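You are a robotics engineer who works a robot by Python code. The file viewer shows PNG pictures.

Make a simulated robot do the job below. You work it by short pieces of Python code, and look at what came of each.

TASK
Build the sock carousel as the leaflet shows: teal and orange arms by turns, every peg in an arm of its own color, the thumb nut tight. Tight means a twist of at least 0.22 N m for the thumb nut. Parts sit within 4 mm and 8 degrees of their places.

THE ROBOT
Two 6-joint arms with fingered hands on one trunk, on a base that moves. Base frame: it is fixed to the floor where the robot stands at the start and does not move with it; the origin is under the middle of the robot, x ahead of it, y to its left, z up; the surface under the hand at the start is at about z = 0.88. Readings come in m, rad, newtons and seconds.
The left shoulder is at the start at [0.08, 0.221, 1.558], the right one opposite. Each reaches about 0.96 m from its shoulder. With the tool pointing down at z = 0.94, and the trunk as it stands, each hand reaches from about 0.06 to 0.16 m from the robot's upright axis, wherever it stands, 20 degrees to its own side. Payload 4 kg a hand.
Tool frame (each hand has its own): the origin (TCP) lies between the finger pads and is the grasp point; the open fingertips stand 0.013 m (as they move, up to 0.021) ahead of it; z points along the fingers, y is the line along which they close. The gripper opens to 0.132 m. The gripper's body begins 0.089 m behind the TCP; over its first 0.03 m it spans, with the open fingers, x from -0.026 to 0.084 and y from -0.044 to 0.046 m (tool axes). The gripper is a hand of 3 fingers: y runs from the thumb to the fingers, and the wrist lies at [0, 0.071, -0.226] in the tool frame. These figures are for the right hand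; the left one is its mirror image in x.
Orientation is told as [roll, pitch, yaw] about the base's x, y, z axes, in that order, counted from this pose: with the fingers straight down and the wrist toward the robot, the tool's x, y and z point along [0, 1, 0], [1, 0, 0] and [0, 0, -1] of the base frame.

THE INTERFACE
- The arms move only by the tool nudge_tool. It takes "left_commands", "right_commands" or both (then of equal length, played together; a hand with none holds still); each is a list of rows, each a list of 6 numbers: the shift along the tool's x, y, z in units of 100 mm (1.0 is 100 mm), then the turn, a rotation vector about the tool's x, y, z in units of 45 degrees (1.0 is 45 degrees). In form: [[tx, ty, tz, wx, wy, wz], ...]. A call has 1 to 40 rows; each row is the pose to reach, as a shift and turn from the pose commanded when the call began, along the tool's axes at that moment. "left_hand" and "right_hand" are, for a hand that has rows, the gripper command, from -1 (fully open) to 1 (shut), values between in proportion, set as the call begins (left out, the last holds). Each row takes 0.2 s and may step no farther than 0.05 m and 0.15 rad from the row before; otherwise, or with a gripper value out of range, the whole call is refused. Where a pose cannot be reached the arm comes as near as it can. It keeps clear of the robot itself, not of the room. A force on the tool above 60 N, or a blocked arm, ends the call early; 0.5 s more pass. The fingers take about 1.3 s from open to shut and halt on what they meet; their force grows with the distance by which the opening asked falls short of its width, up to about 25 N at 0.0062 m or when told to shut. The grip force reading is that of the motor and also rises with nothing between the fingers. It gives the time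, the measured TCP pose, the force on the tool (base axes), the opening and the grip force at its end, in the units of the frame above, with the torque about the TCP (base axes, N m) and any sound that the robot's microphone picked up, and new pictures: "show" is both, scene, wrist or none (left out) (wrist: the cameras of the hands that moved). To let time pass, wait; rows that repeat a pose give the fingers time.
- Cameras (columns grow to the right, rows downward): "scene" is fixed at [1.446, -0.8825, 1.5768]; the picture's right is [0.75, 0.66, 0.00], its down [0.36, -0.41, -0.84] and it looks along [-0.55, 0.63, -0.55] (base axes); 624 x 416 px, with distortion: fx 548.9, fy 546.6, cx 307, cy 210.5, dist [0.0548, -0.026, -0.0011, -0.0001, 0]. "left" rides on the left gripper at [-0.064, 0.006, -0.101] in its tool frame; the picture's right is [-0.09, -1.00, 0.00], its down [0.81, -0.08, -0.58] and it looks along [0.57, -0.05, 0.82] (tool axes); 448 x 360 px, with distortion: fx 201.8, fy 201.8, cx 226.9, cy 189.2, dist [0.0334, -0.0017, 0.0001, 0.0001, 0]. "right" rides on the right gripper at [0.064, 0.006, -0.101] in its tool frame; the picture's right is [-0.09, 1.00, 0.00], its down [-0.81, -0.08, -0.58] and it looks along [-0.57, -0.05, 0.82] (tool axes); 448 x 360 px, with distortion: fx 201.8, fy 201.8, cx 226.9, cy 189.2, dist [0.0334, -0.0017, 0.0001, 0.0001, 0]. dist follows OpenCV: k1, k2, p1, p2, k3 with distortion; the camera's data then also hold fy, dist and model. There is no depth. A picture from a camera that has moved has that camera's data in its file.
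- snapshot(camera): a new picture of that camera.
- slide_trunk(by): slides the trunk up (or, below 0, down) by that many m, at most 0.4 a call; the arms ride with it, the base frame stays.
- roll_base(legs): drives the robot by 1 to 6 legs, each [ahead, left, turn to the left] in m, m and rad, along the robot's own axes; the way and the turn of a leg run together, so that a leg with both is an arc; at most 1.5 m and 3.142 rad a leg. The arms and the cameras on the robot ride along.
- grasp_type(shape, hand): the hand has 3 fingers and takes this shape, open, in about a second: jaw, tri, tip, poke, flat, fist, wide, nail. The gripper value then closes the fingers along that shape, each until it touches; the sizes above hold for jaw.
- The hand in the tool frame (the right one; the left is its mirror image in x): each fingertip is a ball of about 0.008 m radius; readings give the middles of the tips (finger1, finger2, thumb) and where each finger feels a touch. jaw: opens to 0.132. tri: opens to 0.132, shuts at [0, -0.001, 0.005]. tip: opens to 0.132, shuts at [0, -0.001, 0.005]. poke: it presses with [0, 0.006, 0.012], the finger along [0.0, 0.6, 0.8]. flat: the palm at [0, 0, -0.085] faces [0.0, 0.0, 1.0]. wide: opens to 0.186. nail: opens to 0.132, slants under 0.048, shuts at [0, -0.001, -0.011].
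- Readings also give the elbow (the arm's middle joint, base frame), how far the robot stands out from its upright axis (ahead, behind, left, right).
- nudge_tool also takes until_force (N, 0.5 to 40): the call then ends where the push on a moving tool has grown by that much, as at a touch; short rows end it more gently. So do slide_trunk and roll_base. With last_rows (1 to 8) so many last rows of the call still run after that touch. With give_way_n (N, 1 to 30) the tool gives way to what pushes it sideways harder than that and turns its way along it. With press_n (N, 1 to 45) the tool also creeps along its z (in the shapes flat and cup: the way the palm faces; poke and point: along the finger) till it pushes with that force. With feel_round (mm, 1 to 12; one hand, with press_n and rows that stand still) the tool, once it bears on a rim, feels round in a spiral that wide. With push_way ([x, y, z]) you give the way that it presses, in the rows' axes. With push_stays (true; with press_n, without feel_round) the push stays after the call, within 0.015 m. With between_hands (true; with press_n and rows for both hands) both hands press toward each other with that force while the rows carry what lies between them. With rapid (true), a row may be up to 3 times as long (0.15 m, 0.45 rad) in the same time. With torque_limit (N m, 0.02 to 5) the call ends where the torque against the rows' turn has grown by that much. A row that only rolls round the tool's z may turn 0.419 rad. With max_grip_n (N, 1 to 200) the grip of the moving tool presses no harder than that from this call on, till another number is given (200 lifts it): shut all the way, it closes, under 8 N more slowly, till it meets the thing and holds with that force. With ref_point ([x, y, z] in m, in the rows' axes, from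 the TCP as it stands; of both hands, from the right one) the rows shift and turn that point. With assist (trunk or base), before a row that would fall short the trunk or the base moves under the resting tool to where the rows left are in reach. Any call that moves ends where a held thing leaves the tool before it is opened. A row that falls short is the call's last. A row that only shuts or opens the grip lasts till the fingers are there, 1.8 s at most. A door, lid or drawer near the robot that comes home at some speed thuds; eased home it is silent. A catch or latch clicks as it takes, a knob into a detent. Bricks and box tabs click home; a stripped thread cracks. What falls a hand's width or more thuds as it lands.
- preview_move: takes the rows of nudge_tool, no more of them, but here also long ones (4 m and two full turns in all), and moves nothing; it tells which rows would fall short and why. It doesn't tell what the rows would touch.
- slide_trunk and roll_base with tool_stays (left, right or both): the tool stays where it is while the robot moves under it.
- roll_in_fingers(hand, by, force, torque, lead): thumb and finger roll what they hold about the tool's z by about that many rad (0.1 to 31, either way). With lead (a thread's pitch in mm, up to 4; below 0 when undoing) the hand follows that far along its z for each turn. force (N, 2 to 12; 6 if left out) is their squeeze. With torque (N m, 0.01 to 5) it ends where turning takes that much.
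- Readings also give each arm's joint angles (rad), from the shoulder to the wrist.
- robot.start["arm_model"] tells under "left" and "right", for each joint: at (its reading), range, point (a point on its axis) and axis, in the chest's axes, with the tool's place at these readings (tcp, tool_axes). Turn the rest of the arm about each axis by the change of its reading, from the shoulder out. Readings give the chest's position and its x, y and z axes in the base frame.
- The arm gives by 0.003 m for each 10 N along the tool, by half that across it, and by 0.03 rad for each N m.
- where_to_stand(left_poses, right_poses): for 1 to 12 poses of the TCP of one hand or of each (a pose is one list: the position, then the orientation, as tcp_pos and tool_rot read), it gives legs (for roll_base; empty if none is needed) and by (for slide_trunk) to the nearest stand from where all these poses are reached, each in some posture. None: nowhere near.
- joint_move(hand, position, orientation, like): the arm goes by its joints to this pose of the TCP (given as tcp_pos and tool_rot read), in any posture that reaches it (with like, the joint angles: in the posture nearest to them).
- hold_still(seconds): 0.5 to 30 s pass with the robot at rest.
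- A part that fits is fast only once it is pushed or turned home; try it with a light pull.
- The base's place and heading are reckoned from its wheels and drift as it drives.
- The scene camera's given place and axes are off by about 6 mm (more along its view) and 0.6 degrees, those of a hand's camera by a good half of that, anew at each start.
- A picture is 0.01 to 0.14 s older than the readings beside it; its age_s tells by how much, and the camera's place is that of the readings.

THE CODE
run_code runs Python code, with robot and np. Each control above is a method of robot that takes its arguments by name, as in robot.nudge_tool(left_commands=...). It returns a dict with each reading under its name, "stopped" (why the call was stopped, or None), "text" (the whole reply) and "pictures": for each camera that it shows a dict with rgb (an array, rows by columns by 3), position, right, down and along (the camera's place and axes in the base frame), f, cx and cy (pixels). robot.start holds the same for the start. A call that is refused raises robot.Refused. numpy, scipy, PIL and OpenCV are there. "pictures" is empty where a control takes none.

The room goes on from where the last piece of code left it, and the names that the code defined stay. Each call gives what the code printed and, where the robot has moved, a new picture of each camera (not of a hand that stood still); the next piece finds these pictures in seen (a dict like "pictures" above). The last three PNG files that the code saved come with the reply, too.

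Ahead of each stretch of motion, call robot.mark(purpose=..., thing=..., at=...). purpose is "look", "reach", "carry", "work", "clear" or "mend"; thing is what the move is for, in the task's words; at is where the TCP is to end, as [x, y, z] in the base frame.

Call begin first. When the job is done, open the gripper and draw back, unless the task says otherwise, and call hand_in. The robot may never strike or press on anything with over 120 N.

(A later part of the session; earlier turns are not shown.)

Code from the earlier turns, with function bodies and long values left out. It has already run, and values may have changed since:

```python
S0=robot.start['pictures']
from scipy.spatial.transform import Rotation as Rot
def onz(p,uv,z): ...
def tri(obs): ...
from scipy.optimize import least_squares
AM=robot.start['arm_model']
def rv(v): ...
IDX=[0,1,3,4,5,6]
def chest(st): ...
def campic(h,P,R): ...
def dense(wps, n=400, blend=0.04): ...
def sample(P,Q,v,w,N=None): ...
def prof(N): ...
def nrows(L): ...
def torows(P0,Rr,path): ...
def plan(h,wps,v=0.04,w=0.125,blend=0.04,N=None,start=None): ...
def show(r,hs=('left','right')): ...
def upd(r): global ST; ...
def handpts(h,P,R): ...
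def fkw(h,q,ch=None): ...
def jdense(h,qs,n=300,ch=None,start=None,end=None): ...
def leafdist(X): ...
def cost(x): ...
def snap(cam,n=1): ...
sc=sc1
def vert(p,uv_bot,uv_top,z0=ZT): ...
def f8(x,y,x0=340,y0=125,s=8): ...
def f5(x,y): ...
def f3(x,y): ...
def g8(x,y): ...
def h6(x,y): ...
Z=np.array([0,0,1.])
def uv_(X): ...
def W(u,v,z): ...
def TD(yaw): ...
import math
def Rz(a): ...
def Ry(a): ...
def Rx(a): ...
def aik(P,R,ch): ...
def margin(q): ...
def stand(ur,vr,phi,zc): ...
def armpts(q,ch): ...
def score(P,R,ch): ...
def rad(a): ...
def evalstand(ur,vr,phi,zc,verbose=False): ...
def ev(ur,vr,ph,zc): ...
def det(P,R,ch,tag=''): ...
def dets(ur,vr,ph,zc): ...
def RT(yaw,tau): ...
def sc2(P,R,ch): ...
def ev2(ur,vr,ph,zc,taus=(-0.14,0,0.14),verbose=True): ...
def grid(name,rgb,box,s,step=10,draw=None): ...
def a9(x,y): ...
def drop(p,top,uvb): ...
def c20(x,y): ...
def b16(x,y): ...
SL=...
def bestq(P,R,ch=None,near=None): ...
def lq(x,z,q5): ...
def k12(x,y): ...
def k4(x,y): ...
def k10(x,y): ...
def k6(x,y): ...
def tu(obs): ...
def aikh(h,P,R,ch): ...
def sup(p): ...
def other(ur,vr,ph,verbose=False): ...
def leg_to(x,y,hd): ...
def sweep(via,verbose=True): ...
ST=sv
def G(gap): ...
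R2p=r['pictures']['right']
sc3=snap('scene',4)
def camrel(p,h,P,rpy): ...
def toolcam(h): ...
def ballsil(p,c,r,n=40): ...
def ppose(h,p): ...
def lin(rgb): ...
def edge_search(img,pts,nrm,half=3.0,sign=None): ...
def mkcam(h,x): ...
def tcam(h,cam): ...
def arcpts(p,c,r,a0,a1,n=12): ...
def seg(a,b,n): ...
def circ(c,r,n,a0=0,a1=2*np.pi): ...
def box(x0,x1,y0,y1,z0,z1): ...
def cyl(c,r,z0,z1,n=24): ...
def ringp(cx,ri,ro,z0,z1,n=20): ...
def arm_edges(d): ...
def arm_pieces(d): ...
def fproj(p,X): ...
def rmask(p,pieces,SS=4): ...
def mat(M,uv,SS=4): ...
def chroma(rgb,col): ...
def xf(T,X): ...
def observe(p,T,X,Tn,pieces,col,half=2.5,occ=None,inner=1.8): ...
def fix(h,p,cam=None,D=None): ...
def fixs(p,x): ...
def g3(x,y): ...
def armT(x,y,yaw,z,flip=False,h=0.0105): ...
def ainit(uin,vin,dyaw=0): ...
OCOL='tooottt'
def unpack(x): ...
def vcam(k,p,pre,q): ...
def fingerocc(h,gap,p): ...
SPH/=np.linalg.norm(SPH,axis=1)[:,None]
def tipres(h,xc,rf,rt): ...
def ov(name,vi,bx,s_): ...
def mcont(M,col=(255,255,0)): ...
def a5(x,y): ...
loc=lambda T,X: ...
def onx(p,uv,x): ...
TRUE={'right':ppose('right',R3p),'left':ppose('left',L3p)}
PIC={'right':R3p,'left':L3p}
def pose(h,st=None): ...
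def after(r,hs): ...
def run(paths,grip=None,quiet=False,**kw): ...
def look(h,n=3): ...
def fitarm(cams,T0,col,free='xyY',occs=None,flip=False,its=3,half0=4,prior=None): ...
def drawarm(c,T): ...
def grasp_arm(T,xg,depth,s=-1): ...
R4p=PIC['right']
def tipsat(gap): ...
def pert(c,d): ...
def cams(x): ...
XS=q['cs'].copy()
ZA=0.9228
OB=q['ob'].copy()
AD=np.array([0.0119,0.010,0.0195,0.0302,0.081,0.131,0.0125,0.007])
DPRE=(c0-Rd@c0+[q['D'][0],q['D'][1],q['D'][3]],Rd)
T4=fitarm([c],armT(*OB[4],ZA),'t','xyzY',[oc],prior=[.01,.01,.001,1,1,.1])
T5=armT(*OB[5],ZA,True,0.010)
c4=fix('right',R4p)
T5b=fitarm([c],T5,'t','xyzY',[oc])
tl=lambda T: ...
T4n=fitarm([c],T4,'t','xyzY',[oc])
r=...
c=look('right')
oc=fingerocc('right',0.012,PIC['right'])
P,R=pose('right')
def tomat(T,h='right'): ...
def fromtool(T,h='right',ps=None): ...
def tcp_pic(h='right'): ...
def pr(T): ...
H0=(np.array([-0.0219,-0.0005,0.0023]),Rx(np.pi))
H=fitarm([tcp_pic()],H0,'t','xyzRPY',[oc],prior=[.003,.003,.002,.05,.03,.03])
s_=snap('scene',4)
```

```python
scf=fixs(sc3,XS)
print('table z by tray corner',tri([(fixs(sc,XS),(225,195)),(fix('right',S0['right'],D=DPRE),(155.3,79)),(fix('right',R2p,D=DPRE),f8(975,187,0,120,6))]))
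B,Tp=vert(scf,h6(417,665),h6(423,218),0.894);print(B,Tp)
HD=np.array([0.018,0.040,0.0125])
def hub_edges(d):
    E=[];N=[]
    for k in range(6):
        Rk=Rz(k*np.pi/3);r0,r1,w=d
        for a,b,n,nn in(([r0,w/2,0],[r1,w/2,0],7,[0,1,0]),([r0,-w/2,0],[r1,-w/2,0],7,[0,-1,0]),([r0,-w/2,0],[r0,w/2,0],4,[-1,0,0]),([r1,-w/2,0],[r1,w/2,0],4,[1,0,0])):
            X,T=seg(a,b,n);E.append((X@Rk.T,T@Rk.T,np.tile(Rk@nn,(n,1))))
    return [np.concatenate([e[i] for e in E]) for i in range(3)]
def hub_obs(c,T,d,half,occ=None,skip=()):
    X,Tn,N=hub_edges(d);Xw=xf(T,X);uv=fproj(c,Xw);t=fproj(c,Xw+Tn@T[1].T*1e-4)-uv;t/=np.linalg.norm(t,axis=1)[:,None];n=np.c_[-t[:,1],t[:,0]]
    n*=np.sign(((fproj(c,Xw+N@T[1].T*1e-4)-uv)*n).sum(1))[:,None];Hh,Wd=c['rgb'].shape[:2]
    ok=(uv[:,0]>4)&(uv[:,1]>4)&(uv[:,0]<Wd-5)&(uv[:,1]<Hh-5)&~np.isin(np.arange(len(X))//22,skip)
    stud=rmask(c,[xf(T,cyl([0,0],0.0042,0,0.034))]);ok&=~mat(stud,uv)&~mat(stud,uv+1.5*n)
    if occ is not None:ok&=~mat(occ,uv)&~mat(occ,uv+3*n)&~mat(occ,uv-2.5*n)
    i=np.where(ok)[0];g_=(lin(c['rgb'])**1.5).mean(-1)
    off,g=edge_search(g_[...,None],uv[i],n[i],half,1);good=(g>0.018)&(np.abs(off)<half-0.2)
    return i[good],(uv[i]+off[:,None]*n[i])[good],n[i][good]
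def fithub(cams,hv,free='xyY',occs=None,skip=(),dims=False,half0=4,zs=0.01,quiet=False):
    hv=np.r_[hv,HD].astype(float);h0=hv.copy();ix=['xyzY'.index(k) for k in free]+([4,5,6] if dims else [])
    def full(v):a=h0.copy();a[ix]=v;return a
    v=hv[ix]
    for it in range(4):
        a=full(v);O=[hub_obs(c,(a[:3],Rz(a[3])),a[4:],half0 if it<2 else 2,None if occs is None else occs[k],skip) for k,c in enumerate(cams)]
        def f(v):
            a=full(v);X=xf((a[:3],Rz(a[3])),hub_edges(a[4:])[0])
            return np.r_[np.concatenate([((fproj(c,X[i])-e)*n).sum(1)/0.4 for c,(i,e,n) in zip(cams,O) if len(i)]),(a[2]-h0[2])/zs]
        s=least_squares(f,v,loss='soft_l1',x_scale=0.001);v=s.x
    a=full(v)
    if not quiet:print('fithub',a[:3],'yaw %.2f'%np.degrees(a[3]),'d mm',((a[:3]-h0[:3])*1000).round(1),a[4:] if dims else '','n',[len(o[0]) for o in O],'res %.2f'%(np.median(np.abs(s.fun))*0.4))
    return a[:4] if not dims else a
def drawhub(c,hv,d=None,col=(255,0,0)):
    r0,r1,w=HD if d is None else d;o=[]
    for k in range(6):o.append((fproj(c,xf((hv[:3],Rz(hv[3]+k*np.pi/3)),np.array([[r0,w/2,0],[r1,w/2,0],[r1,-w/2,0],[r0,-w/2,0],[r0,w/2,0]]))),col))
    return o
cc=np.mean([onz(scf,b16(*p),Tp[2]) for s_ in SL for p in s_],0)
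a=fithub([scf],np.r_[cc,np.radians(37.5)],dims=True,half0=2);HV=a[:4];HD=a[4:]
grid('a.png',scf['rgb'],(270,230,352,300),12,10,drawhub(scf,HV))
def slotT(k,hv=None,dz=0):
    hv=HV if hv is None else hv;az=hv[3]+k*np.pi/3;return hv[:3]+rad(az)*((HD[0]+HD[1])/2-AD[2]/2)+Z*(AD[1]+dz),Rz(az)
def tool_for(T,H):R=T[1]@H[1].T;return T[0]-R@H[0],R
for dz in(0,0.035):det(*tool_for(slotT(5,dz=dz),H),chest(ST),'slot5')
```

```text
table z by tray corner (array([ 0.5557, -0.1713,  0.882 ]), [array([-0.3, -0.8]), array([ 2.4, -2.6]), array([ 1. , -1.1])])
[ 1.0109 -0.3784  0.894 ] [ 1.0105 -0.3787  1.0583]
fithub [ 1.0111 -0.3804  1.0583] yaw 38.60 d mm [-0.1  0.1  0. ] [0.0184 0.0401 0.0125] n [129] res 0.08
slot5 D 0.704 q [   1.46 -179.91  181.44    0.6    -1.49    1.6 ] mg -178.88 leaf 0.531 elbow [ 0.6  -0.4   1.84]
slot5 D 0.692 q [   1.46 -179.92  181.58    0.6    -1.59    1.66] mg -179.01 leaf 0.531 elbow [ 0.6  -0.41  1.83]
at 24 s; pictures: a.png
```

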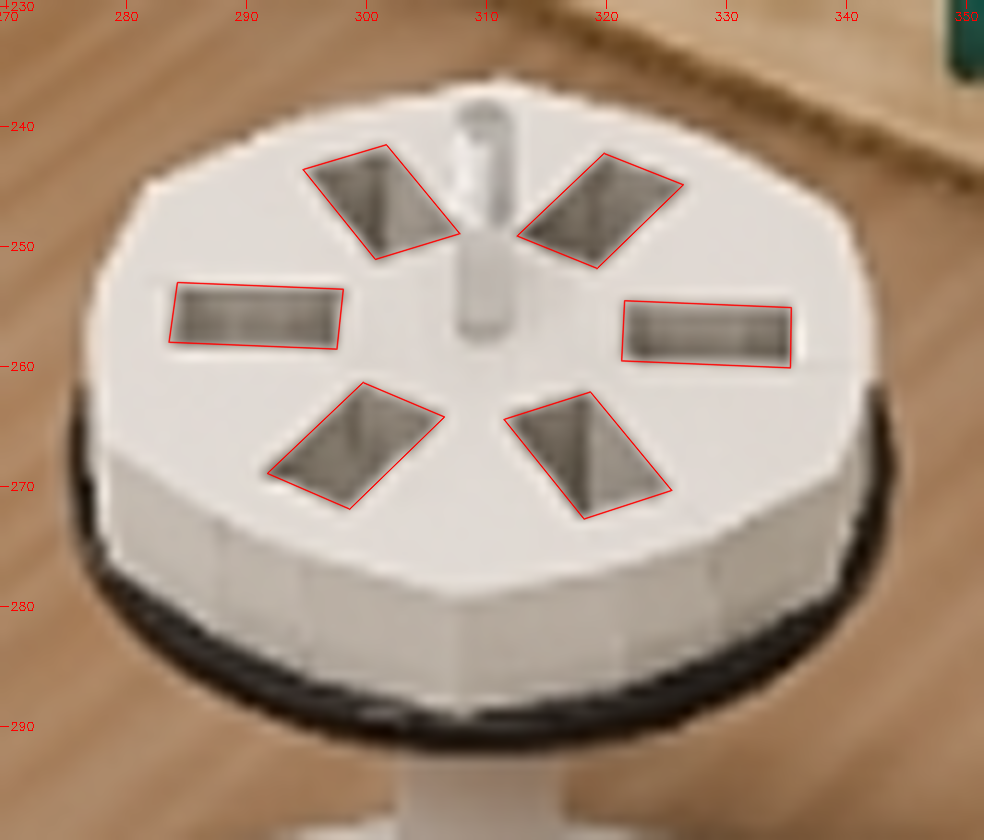

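```python
def _mk():
    m=AM['right'];pt=np.array(m['point']);AT=np.array(m['at'])
    SH=pt[1];e1=pt[3]-pt[1];e2=pt[5]-pt[3];L1=np.linalg.norm(e1);L2=np.linalg.norm(e2)
    a1=math.atan2(e1[2],e1[0]);a2=math.atan2(e2[2],e2[0]);af=math.atan2(m['axis'][4][2],m['axis'][4][0])
    T0=np.array(m['tool_axes']).T;uu,_,vv=np.linalg.svd(T0);T0=uu@vv
    WT=T0.T@(pt[5]-np.array(m['tcp']));FT=(Ry(-af)@Ry(-AT[5])).T@T0
    def aik(P,R,ch):
        cp,cR=ch;Rc=cR.T@R;w=cR.T@(P-cp)+Rc@WT;d=w-SH
        az=math.atan2(d[1],d[0]);rr=math.hypot(d[0],d[1]);D=math.hypot(rr,d[2])
        if D>L1+L2-1e-4:return [],D
        b=math.acos(max(-1,(D*D-L1*L1-L2*L2)/(2*L1*L2)));p1=math.atan2(d[2],rr)-math.atan2(L2*math.sin(b),L1+L2*math.cos(b))
        q2=AT[1]+p1-a1;q3=AT[3]+b-(a2-a1)
        Rf=Rz(az)@Ry(-(af+(p1+b-a2)));M=Rf.T@Rc@FT.T;sols=[]
        for sg in(-1,1)[::-1]:
            be=sg*math.acos(max(-1,min(1,M[0,0])));sb=math.sin(be) or 1e-9
            al=math.atan2(M[1,0]/sb,-M[2,0]/sb);ga=math.atan2(M[0,1]/sb,M[0,2]/sb)
            sols.append(np.array([-az,q2,0,q3,al,-be,ga]))
        return sols,D
    return aik
aik=_mk()
def chest(st):
    bx,by,bh=st['robot x, y, heading'];Rb=Rz(bh)
    return np.array([bx,by,st['chest position'][2]-0.001])+Rb@[0.006,0,0],Rb@Ry(0.0025)
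def qof(h,P,R,ch=None):
    s,D=aikh(h,P,R,ch or chest(ST));return (s[0] if s else None),D
print(qof('right',*pose('right')),ST['right_joint angles'])
def checkpath(path,H=None,h='right',ch=None,held=None,verbose=True):
    ch=ch or chest(ST);Q=[];mg=9;Dm=0;lf=9;la=9;ez=9
    for P,R in path:
        q,D=qof(h,P,R,ch);Dm=max(Dm,D)
        if q is None:mg=-9;continue
        Q.append(q);mg=min(mg,margin(q));pts=handpts(h,P,R)
        if H is not None:pts=np.r_[pts,xf((P,R),xf(H,np.array([[0,0,-0.03],[0.144,0,0],[0.08,0,0]])))]
        lf=min(lf,leafdist(pts))
        if h=='right':ap=armpts(q,ch);la=min(la,leafdist(ap));ez=min(ez,ap[:,2].min())
    Q=np.array(Q);dq=np.abs(np.diff(Q,axis=0)).max() if len(Q)>1 else 0
    if verbose:print('rows',len(path),'margin %.2f D %.3f leaf(hand) %.3f leaf(arm) %.3f elbowz %.2f dq %.2f'%(mg,Dm,lf,la,ez,dq),'q end',Q[-1][IDX].round(2))
    return mg>0.02 and Dm<0.719 and lf>0.035 and la>0.075 and dq<0.6
def yawof(R):x=R[:,0];y=R[:,1];return math.atan2(-x[0]+y[1],x[1]+y[0])
def carry(vias,goal,v=0.04,w=0.125,blend=0.05,h='right',hold=(0.0,0.0),mgn=0.1,n=160,ch=None):
    # position through vias; yaw turned the way that keeps joint 6 in range; lean only as needed
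    ch=ch or chest(ST);P0,Rs=pose(h);Pg,Rg=goal
    P,_=dense([(p,np.eye(3)) for p in [P0]+list(vias)+[Pg]],n=n,blend=blend)
    y0,y1=yawof(Rs),yawof(Rg);q0,_=qof(h,P0,Rs,ch);q1,_=qof(h,Pg,Rg,ch)
    sg=1 if h=='right' else -1
    want=sg*(-(q1[0]-q0[0])-(q1[6]-q0[6]));dy=(y1-y0-want+np.pi)%(2*np.pi)-np.pi+want
    s=np.r_[0,np.cumsum(np.linalg.norm(np.diff(P,axis=0),axis=1))];t=np.clip((s-hold[0])/max(1e-6,s[-1]-hold[0]-hold[1]),0,1);t=0.6*t+0.4*t*t*(3-2*t)
    E0=Rot.from_matrix(TD(y0).T@Rs).as_rotvec();E1=Rot.from_matrix(TD(y1).T@Rg).as_rotvec()
    Rr=[TD(y0+dy*k)@rv(E0*(1-k)+E1*k) for k in t];sh=ch[0]+ch[1]@np.array([0.0744,-0.2208*sg,0])
    def lean(p,R,a):d=(p-sh)*[1,1,0];d/=np.linalg.norm(d);return rv(np.cross(-Z,d)*a)@R
    need=[]
    for p,R in zip(P,Rr):
        for a in np.arange(0,1.0,0.03):
            q,D=qof(h,p,lean(p,R,a),ch)
            if q is not None and q[5]>-2.007+mgn and D<0.716:break
        need.append(a)
    need=np.array(need);k=n//10;env=np.array([need[max(0,i-k):i+k+1].max() for i in range(n)]);env=np.convolve(np.r_[[env[0]]*k,env,[env[-1]]*k],np.ones(2*k+1)/(2*k+1),'valid')
    env=env*np.minimum(1,np.minimum(np.arange(n),np.arange(n)[::-1])/(0.8*k))
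    Q=Rot.from_matrix([lean(p,R,a) for p,R,a in zip(P,Rr,env)]);print('turn %.0f deg, lean max %.0f'%(np.degrees(dy),np.degrees(env.max())))
    return sample(P,Q,v,w)
for dz in(0,0.035):det(*tool_for(slotT(5,dz=dz),H),chest(ST),'slot5')
goal=tool_for(slotT(5,dz=0.045),H);P,R=pose('right')
pth=carry([P+[0.03,-0.02,0.08],np.array([0.88,-0.17,1.135]),goal[0]+[-0.03,0.03,0.025]],goal);print(checkpath(pth,H))
print(np.array([p[0] for p in pth]))
print(robot.preview_move(right_commands=torows(*pose('right'),pth))['text'])
```

```text
(array([ 0.1472, -0.0635,  0.    ,  1.8332,  0.3862, -1.1751,  2.5369]), 0.4972241848735901) [0.145, -0.068, 0.0, 1.838, 0.386, -1.173, 2.538]
slot5 D 0.705 q [ 1.47  0.89  0.63  0.6  -1.49  1.59] mg 0.40 leaf 0.208 elbow [ 0.66 -0.43  1.35]
slot5 D 0.693 q [ 1.47  0.88  0.77  0.6  -1.59  1.65] mg 0.40 leaf 0.209 elbow [ 0.65 -0.42  1.35]
turn -22 deg, lean max 0
rows 21 margin 0.14 D 0.690 leaf(hand) 0.140 leaf(arm) 0.145 elbowz 1.18 dq 0.19 q end [ 1.47  0.87  0.8   0.6  -1.61  1.67]
True
[[ 0.5871  0.1259  1.0012]
 [ 0.598   0.1186  1.03  ]
 [ 0.6173  0.1024  1.06  ]
 [ 0.6431  0.0768  1.0747]
 [ 0.6701  0.0487  1.0816]
 [ 0.6971  0.0206  1.0885]
 [ 0.7241 -0.0076  1.0953]
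 [ 0.7511 -0.0357  1.1022]
 [ 0.7781 -0.0638  1.1091]
 [ 0.8051 -0.0919  1.1159]
 [ 0.8321 -0.12    1.1228]
 [ 0.8589 -0.1483  1.1295]
 [ 0.8846 -0.1781  1.134 ]
 [ 0.9085 -0.2096  1.136 ]
 [ 0.9316 -0.2417  1.1368]
 [ 0.9547 -0.2738  1.1375]
 [ 0.9778 -0.3059  1.1383]
 [ 1.001  -0.338   1.1386]
 [ 1.0253 -0.3682  1.1313]
 [ 1.0417 -0.3862  1.1212]
 [ 1.0498 -0.3944  1.1148]]
every row is in reach
right fingertips at the last pose, as now bent (base frame): [[1.059, -0.409, 1.112], [1.037, -0.401, 1.111], [1.056, -0.383, 1.112]]
at 24 s; pictures: scene
```

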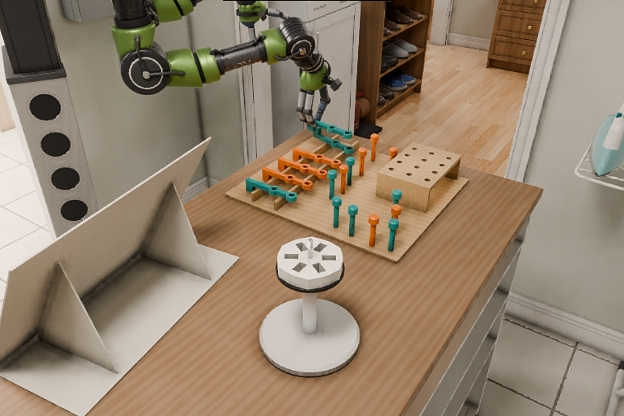

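```python
P,R=pose('right')
pth=carry([P+[0.03,-0.02,0.08],np.array([0.90,-0.15,1.135]),goal[0]+[-0.005,0.05,0.02]],goal)
assert checkpath(pth,H)
robot.mark(purpose='carry',thing='teal arm',at=list(tool_for(slotT(5),H)[0]))
r=run({'right':pth})
c=look('right');HUBV=[]
def heldocc(H,gap=0.012):
    return fingerocc('right',gap,PIC['right'])|rmask(toolcam('right'),[xf(H,v) for v in arm_pieces(AD)])
H=fitarm([tcp_pic()],H,'t','xyzRPY',[oc],prior=[.003,.003,.002,.05,.03,.03]);print(pr(H))
ho=heldocc(H);hv=fithub([c],HV,'xyzY',[ho],half0=6)
s_=fixs(snap('scene',4),XS)
grid('a.png',c['rgb'],(110,60,340,290),5,20,drawhub(c,hv)+drawarm(tcp_pic(),H))
grid('b.png',s_['rgb'],(270,205,410,305),9,10,drawarm(s_,fromtool(H))+drawhub(s_,hv))
```

```text
turn -22 deg, lean max 0
rows 21 margin 0.19 D 0.690 leaf(hand) 0.166 leaf(arm) 0.151 elbowz 1.18 dq 0.16 q end [ 1.47  0.87  0.8   0.6  -1.61  1.67]
t 29.5 stopped: None
  right [ 1.0531 -0.3933  1.1159] err mm [3.3 1.  1.2] rot [-0.002 -0.     0.002] F [0.2, -0.4, -0.1] M [-0.01, -0.03, -0.01] gap 0.0077 gf 20.5 q [ 1.47  0.88  0.81  0.6  -1.62  1.67] zc 1.5583
  {'right_touch': [[0.0123, 0.0069, 0.0043], [-0.0108, 0.0051, 0.0047], [0.0001, -0.0072, 0.004]], "right joints allow a turn about the tool's z of": [1.222, -0.349]}
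fitarm {'x': 0.3, 'y': 1.7, 'z': -0.3, 'R': -63.4, 'P': 3.9, 'Y': -0.2} n [57] res 0.18
(array([-21.3,  -1.2,   1.1]), array([ 2.05, -1.34,  1.2 ]))
fithub [ 1.0103 -0.3839  1.0554] yaw 37.38 d mm [-0.8 -3.5 -2.9]  n [22] res 0.06
at 30 s; pictures: scene, right, a.png, b.png
```

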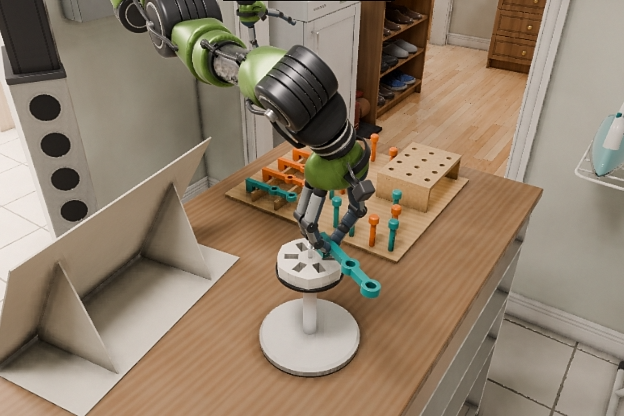

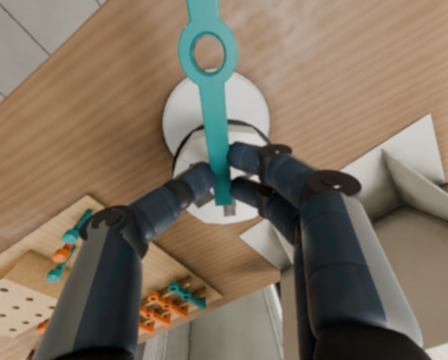

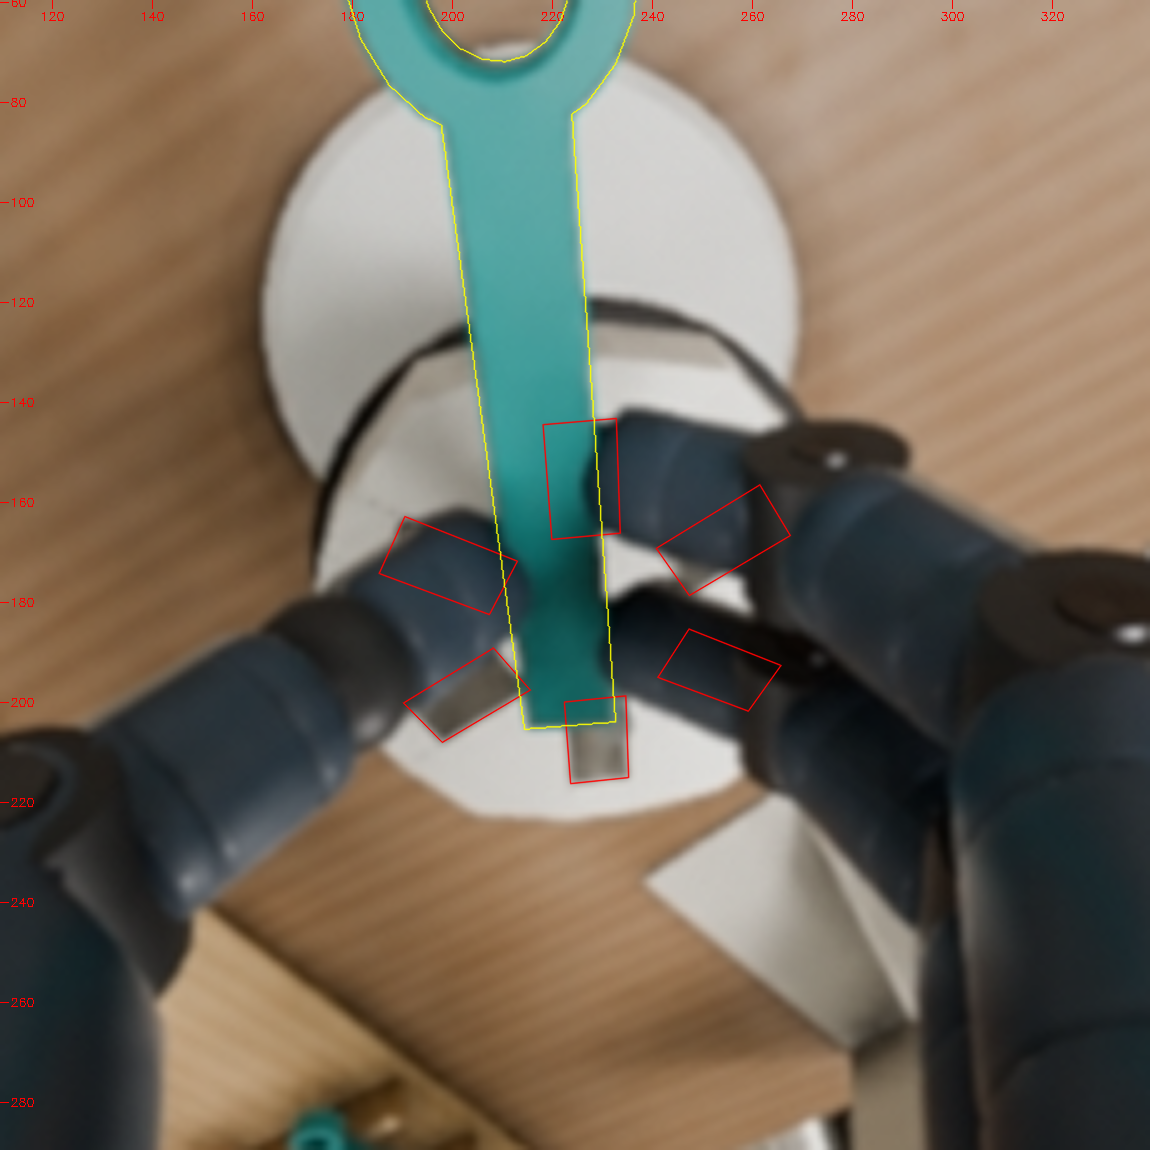

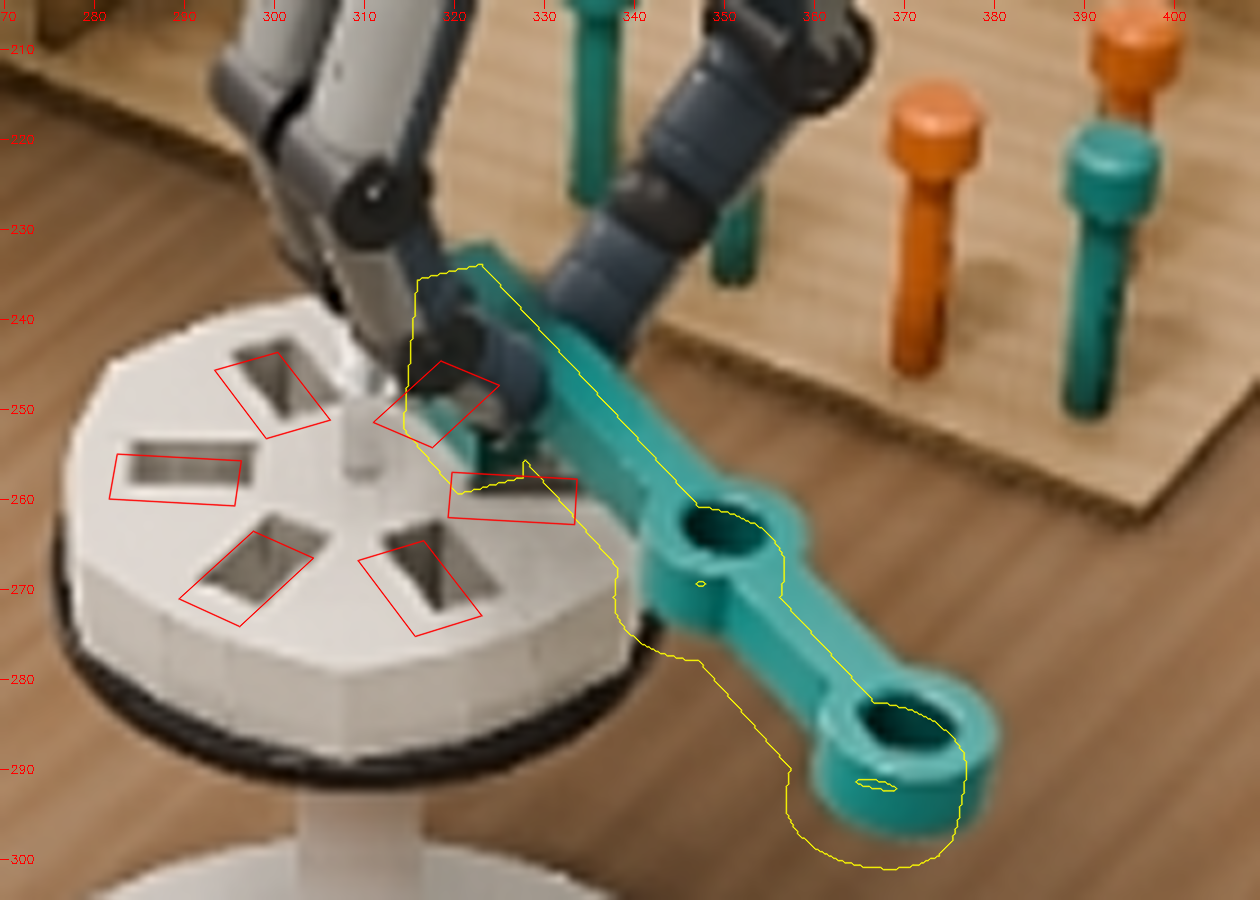

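```python
# stand outline: [r_flat, half flat, r_corner, ring r, ring z (mid), base r, base z]
SD=np.array([0.0505,0.013,0.0535,0.0535,-0.023,0.086,-0.163])
def stand_edges(d):
    rf,hf,rc,rr,zr,rb,zb=d;E=[]
    for k in range(6):
        Rk=Rz(k*np.pi/3);cn=np.array([rc*np.cos(np.pi/6),rc/2,0])
        for a,b,n in(([rf,-hf,0],[rf,hf,0],4),([rf,hf,0],cn,3),(cn*[1,-1,1],[rf,-hf,0],3)):
            X,T=seg(a,b,n);E.append((X@Rk.T,T@Rk.T,np.zeros(n)))
    for z in(zr+0.002,zr-0.002):X,T=circ([0,0,z],rr,48);E.append((X,T,np.ones(48)))
    X,T=circ([0,0,zb],rb,60);E.append((X,T,np.ones(60)*2))
    return [np.concatenate([e[i] for e in E]) for i in range(3)]
def stand_pieces(d):
    rf,hf,rc,rr,zr,rb,zb=d;top=np.concatenate([np.array([[rf,-hf,0],[rf,hf,0],[rc*np.cos(np.pi/6),rc/2,0]])@Rz(k*np.pi/3).T for k in range(6)])
    return [np.r_[top,top-[0,0,0.02]],cyl([0,0],rr,zr-0.002,zr+0.002,48),cyl([0,0],0.012,zb,zr),cyl([0,0],rb,zb-0.009,zb,60),cyl([0,0],0.0042,0,0.034)]
def stand_obs(c,T,d,half,occ=None):
    X,Tn,K=stand_edges(d);Xw=xf(T,X);uv=fproj(c,Xw);t=fproj(c,Xw+Tn@T[1].T*1e-4)-uv;t/=np.linalg.norm(t,axis=1)[:,None];n=np.c_[-t[:,1],t[:,0]]
    N=np.cross(Tn,Z);n*=np.sign(((fproj(c,Xw+N@T[1].T*1e-4)-uv)*n).sum(1))[:,None];Hh,Wd=c['rgb'].shape[:2]
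    pcs=[xf(T,v) for v in stand_pieces(d)];Ma=rmask(c,pcs);Mh=rmask(c,pcs[:1]+pcs[4:]);Mr=rmask(c,pcs[:3])
    ok=(uv[:,0]>4)&(uv[:,1]>4)&(uv[:,0]<Wd-5)&(uv[:,1]<Hh-5)
    ok&=np.where(K==0,~mat(Mr,uv+1.0*n)&~mat(Ma,uv+2.5*n),np.where(K==1,~mat(Mr,uv+0.6*n)&~mat(Mh,uv-2.2*n),~mat(Ma,uv+0.6*n)&~mat(Mr,uv-3*n)))
    if occ is not None:ok&=~mat(occ,uv)&~mat(occ,uv+3*n)&~mat(occ,uv-2.5*n)
    i=np.where(ok)[0]
    if len(i)==0:return i,np.zeros((0,2)),np.zeros((0,2))
    B=lin(c['rgb'])[...,2:3];o1,g1=edge_search(B,uv[i],n[i],half,-1);o2,g2=edge_search(lin(c['rgb'])[...,:1],uv[i],n[i],half,1)
    off=np.where(K[i]==1,o2,o1);g=np.where(K[i]==1,g2,g1);good=(g>0.04)&(np.abs(off)<half-0.2)
    return i[good],(uv[i]+off[:,None]*n[i])[good],n[i][good]
def dT(T,d,piv=(0.04,0,0)):c=T[0]+T[1]@piv;Rn=T[1]@rv(d[3:6]);return c+T[1]@d[:3]-Rn@piv,Rn
def sres(c,Xw,o):return ((fproj(c,Xw[o[0]])-o[1])*o[2]).sum(1) if len(o[0]) else np.zeros(0)
sc_h=snap('scene',4);RH1=PIC['right'];ps=pose('right')
def scene_occ(s_,ps,H=None,gap=0.012):
    P,R=ps;pcs=[];yk=0.05+0.01*gap/0.132
    for x,sg in((0.012,1),(-0.012,1),(0,-1)):
        pts=[(x,sg*(gap/2+0.008),0.005,0.0095),(x,sg*(gap/2+0.008+0.018*(1-gap/0.132)-0.003*gap/0.132),-0.015,0.0125),(x*1.1,sg*yk,-0.05,0.014),(x*1.1,sg*0.03,-0.09,0.016)]
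        for a,b in zip(pts[:-1],pts[1:]):pcs.append(xf(ps,np.r_[SPH*a[3]+a[:3],SPH*b[3]+b[:3]]))
    pcs+=[xf(ps,box(-0.03,0.09,-0.046,0.046,-0.14,-0.088))]
    return rmask(s_,pcs)
def joint1(x0,its=4):
    x=x0.copy();X,Tn=arm_edges(AD);pcs=arm_pieces(AD)
    def un(x):
        hv=x[:4];Hn=dT(H,x[4:10]);xs=x[10:16];return (hv[:3],Rz(hv[3])),Hn,fixs(sc_h,xs),fixs(sc3,xs),x[16:19],x[19:26]
    ch_=campic('right',*ps);ch_['rgb']=RH1['rgb'];tc=tcp_pic()
    for it in range(its):
        Th,Hn,s1,s0,hd,sd=un(x);Ta=fromtool(Hn,ps=ps);hf=4 if it<2 else 1.8
        ho=heldocc(Hn);so=scene_occ(s1,ps)
        O=[observe(tc,Hn,X,Tn,pcs,'t',2.2,oc),observe(s1,Ta,X,Tn,pcs,'t',hf,so,1.3),hub_obs(ch_,Th,hd,2.5,ho),stand_obs(ch_,Th,sd,hf,ho),hub_obs(s0,Th,hd,2),stand_obs(s0,Th,sd,hf)]
        def f(x):
            Th,Hn,s1,s0,hd,sd=un(x);Xh=xf(Th,hub_edges(hd)[0]);Xs=xf(Th,stand_edges(sd)[0])
            r=[sres(tc,xf(Hn,X),O[0]),sres(s1,xf(fromtool(Hn,ps=ps),X),O[1]),sres(ch_,Xh,O[2]),sres(ch_,Xs,O[3]),sres(s0,Xh,O[4]),sres(s0,Xs,O[5])]
            r+=[sres(s0,xf(armT(*OB[j],ZA),X),o)*0.15 for j,o in OA]
            return np.r_[np.concatenate(r)/0.4,x[4:10]/[.003,.003,.002,.05,.03,.03],x[10:13]/0.008,x[13:16]/0.01,(x[19:26]-SD)/0.003]
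        s=least_squares(f,x,loss='soft_l1',x_scale=0.001,max_nfev=20);x=s.x
    print([len(o[0]) for o in O],np.median(np.abs(s.fun))*0.4);return x,un(x),ch_
X_,Tn_=arm_edges(AD);OA=[(j,observe(scf,armT(*OB[j],ZA),X_,Tn_,arm_pieces(AD),OCOL[j],2,None,1.2)) for j in range(4)]
xs0=XS.copy();xs0[:3]+=hv[:3]-HV[:3]
xj,(Th,Hn,s1,s0,hd,sd),ch_=joint1(np.r_[hv[:3],np.radians(38),np.zeros(6),xs0,HD,SD])
print(xj[:3],np.degrees(xj[3]),pr(Hn),'xs',xj[10:16],hd,sd)
def drawstand(c,Th,sd):return sum([mcont(rmask(c,[xf(Th,v)]),(0,255,0)) for v in stand_pieces(sd)],[])
grid('a.png',ch_['rgb'],(140,60,310,240),6,20,drawhub(ch_,xj[:4],hd)+drawarm(tcp_pic(),Hn)+drawstand(ch_,Th,sd))
grid('b.png',s1['rgb'],(250,215,400,385),7,10,drawarm(s1,fromtool(Hn))+drawhub(s1,xj[:4],hd)+drawstand(s1,Th,sd))
```

```text
[57, 64, 21, 59, 129, 83] 0.08877225522876199
[ 1.0114 -0.3842  1.057 ] 37.84244334259964 (array([-21.4,  -1.2,   1.2]), array([ 2.19, -0.99,  1.19])) xs [-0.0016 -0.0035  0.0018 -0.0013  0.0039 -0.0003] [0.0181 0.0397 0.0123] [ 0.0501  0.0073  0.0531  0.0533 -0.0234  0.0847 -0.1619]
at 30 s; pictures: a.png, b.png
```

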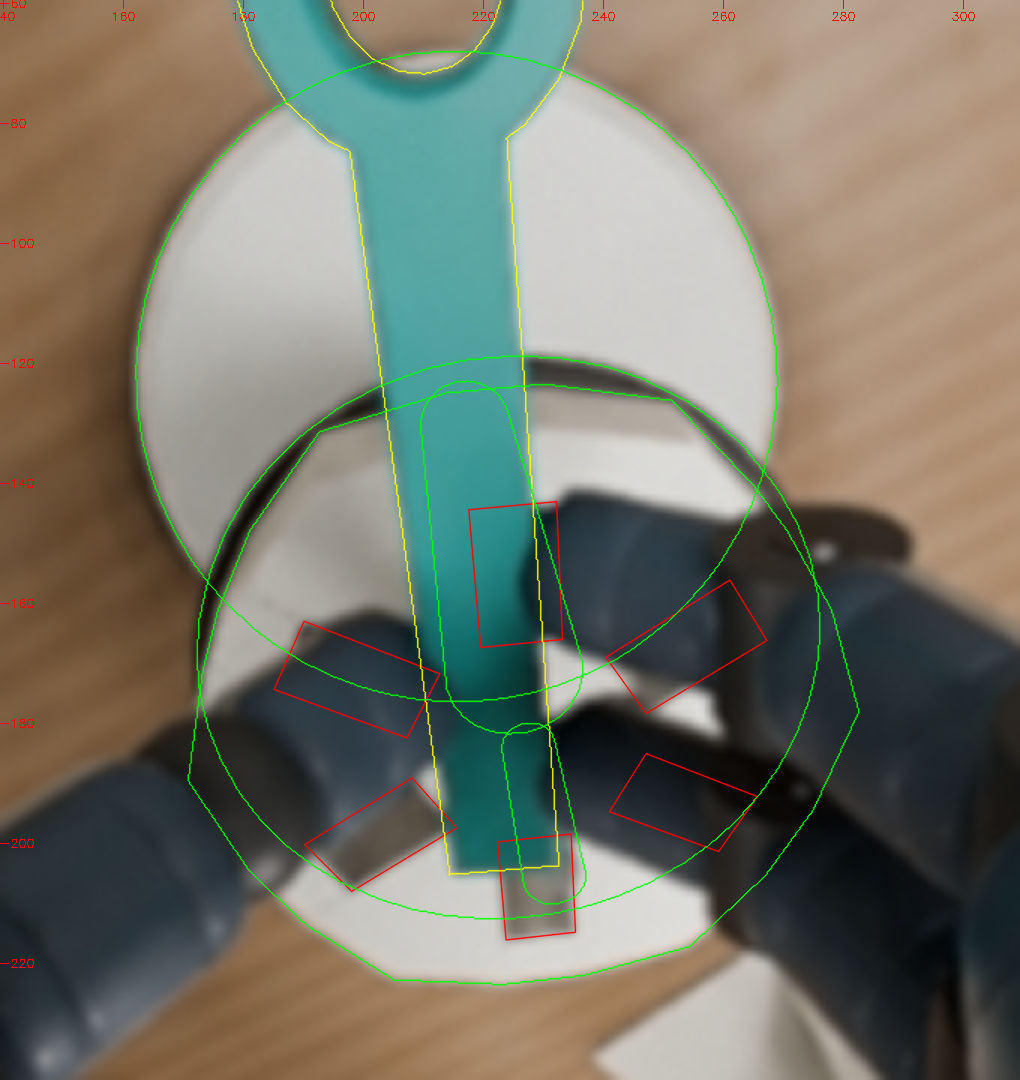

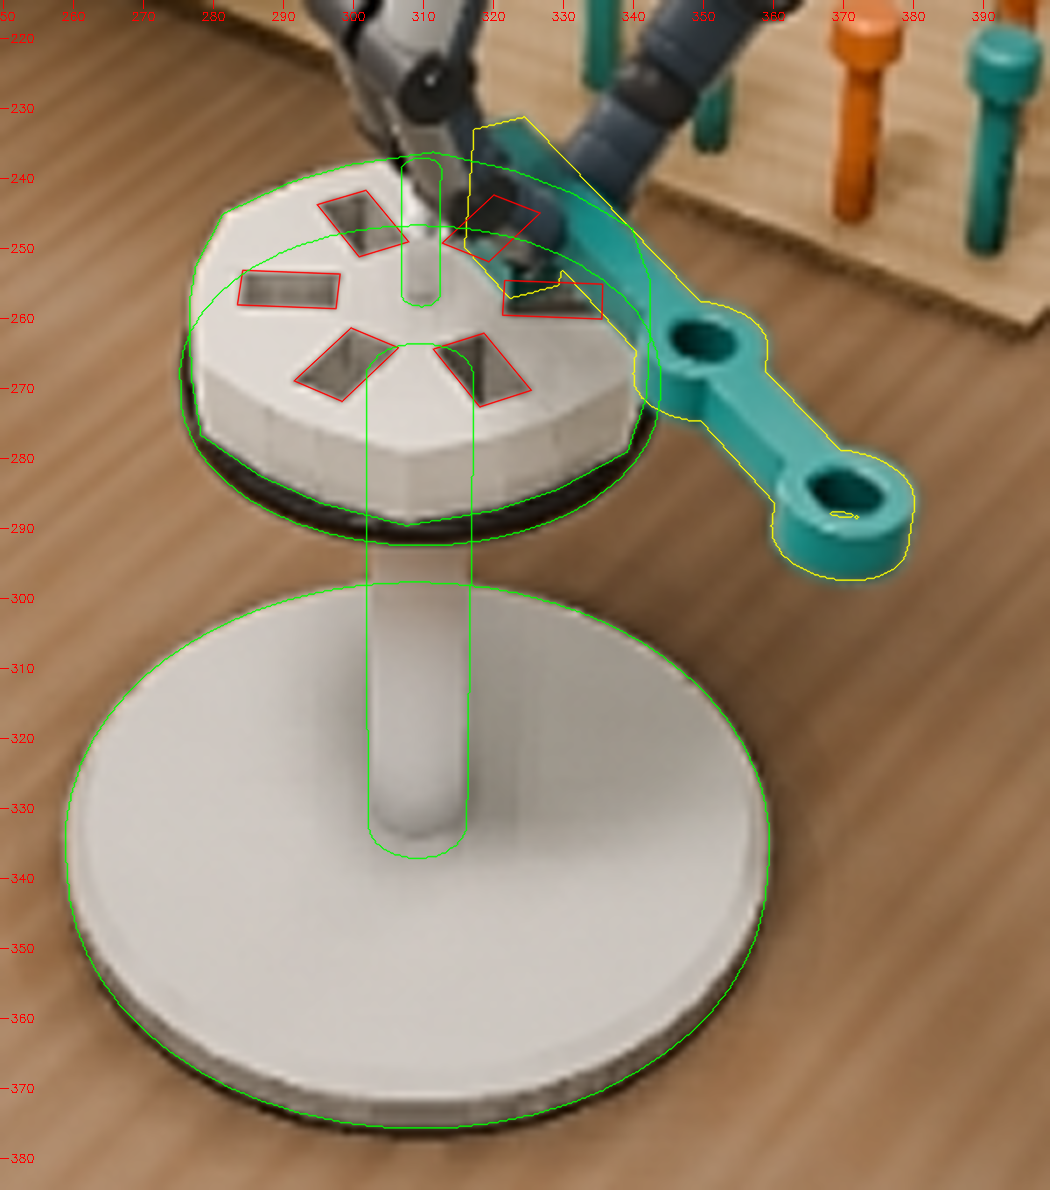

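```python
HV=xj[:4].copy();XS=xj[10:16].copy();HD=hd.copy();SD=sd.copy();H=Hn;HUB=HV[:3].copy();PLACED={}
def placed_mask(c):
    return rmask(c,[xf(slotT(k),v) for k in PLACED for v in arm_pieces(AD)[1:]+[box(0,0.02,-0.006,0.006,-0.01,0)]]) if PLACED else np.zeros((c['rgb'].shape[0]*4,c['rgb'].shape[1]*4),np.uint8)
def meas_arm(H0,col,pic=True,zs=0.002):
    look('right');sp=fixs(snap('scene',3),XS);ps0=pose('right');tc=tcp_pic();X,Tn=arm_edges(AD);pcs=arm_pieces(AD)
    Xh=hub_edges(HD)[0];Xs=stand_edges(SD)[0];fo=fingerocc('right',0.012,PIC['right'])
    def un(x):
        ps=(ps0[0]+x[:3],rv(x[3:6])@ps0[1]);c=campic('right',*ps);c['rgb']=tc['rgb']
        return ps,c,dT(H0,x[6:12]),(HV[:3]+[x[12],x[13],0],Rz(HV[3]+x[14]))
    x=np.zeros(15)
    for it in range(4):
        ps,c,Hn,Th=un(x);Ta=fromtool(Hn,ps=ps);hf=4 if it<2 else 1.8;pmh,pms=placed_mask(c),placed_mask(sp)
        ho=fo|rmask(tc,[xf(Hn,v) for v in pcs])|pmh;so=scene_occ(sp,ps)|pms;sa=so|rmask(sp,[xf(Ta,v) for v in pcs])
        O=[observe(tc,Hn,X,Tn,pcs,col,hf if it<2 else 2.2,fo|pmh),observe(sp,Ta,X,Tn,pcs,col,min(hf,3),so,1.3),hub_obs(c,Th,HD,min(hf,3),ho,list(PLACED)),stand_obs(c,Th,SD,hf,ho),hub_obs(sp,Th,HD,2,sa,list(PLACED)),stand_obs(sp,Th,SD,2,sa)]
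        PO=[(k,observe(c,(Th[0]+Th[1]@Rz(-HV[3])@(slotT(k)[0]-HV[:3]),Th[1]@Rz(k*np.pi/3)),X,Tn,pcs,PLACED[k],hf,fo|rmask(tc,[xf(Hn,v) for v in pcs]))) for k in ()]
        def f(x):
            ps,c,Hn,Th=un(x)
            r=[sres(tc,xf(Hn,X),O[0]),sres(sp,xf(fromtool(Hn,ps=ps),X),O[1]),sres(c,xf(Th,Xh),O[2]),sres(c,xf(Th,Xs),O[3]),sres(sp,xf(Th,Xh),O[4]),sres(sp,xf(Th,Xs),O[5])]
            return np.r_[np.concatenate(r)/0.4,x/[.001,.001,.001,.0015,.0015,.0015,.003,.003,zs,.05,.03,.03,.0005,.0005,.01]]
        s=least_squares(f,x,loss='soft_l1',x_scale=0.001,max_nfev=20);x=s.x
    ps,c,Hn,Th=un(x);TRUE['right']=ps
    print('meas n',[len(o[0]) for o in O],'res %.2f'%(np.median(np.abs(s.fun))*0.4),'dtool',(x[:6]*1000).round(1),'H',pr(Hn),'dhub',(x[12:15]*1000).round(1))
    hv=np.r_[Th[0],HV[3]+x[14]]
    if pic:
        grid('a.png',c['rgb'],(130,30,320,260),5,20,drawhub(c,hv)+drawarm(tc,Hn));grid('b.png',sp['rgb'],(205,185,415,335),6,20,drawarm(sp,fromtool(Hn))+drawhub(sp,hv))
    return Hn,hv
def relslot(k,H,hv=None):
    Ts=slotT(k,hv);Ta=fromtool(H);tip=np.array([AD[2]/2,0,-AD[3]])
    print('tenon tip vs seat mm',((Ts[1].T@(xf(Ta,tip)-xf(Ts,tip)))*1000).round(1),'rot deg',np.degrees(Rot.from_matrix(Ts[1].T@Ta[1]).as_rotvec()).round(2))
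relslot(5,H)
goal=tool_for(slotT(5,dz=0.0245),H)
r=run({'right':plan('right',[goal],v=0.01)})
H,hv=meas_arm(H,'t');relslot(5,H,hv)
```

```text
tenon tip vs seat mm [ 1.7  5.7 47.3] rot deg [-3.6  -0.22  0.91]
t 30.9 stopped: None
  right [ 1.0497 -0.4004  1.0928] err mm [ 1.1 -0.4 -0.3] rot [-0.002 -0.001  0.005] F [-0.4, 0.2, 0.1] M [-0.04, 0.0, 0.01] gap 0.0081 gf 20.0 q [ 1.5   0.86  0.76  0.66 -1.57  1.62] zc 1.5583
  {'right_touch': [[0.0126, 0.0066, 0.004], [-0.0109, 0.0046, 0.0051], [-0.0001, -0.0066, 0.0045]], "right joints allow a turn about the tool's z of": [1.222, -0.349]}
meas n [51, 70, 31, 61, 43, 62] res 0.13 dtool [-1.8  0.6  0.6  1.2 -1.4  0.1] H (array([-21.4,  -1. ,   1.2]), array([ 2.95, -0.61,  1.02])) dhub [-0.  -0.   1.9]
tenon tip vs seat mm [-0.6  0.1 24.8] rot deg [ 0.75 -0.51  0.39]
at 31 s; pictures: scene, right, a.png, b.png
```

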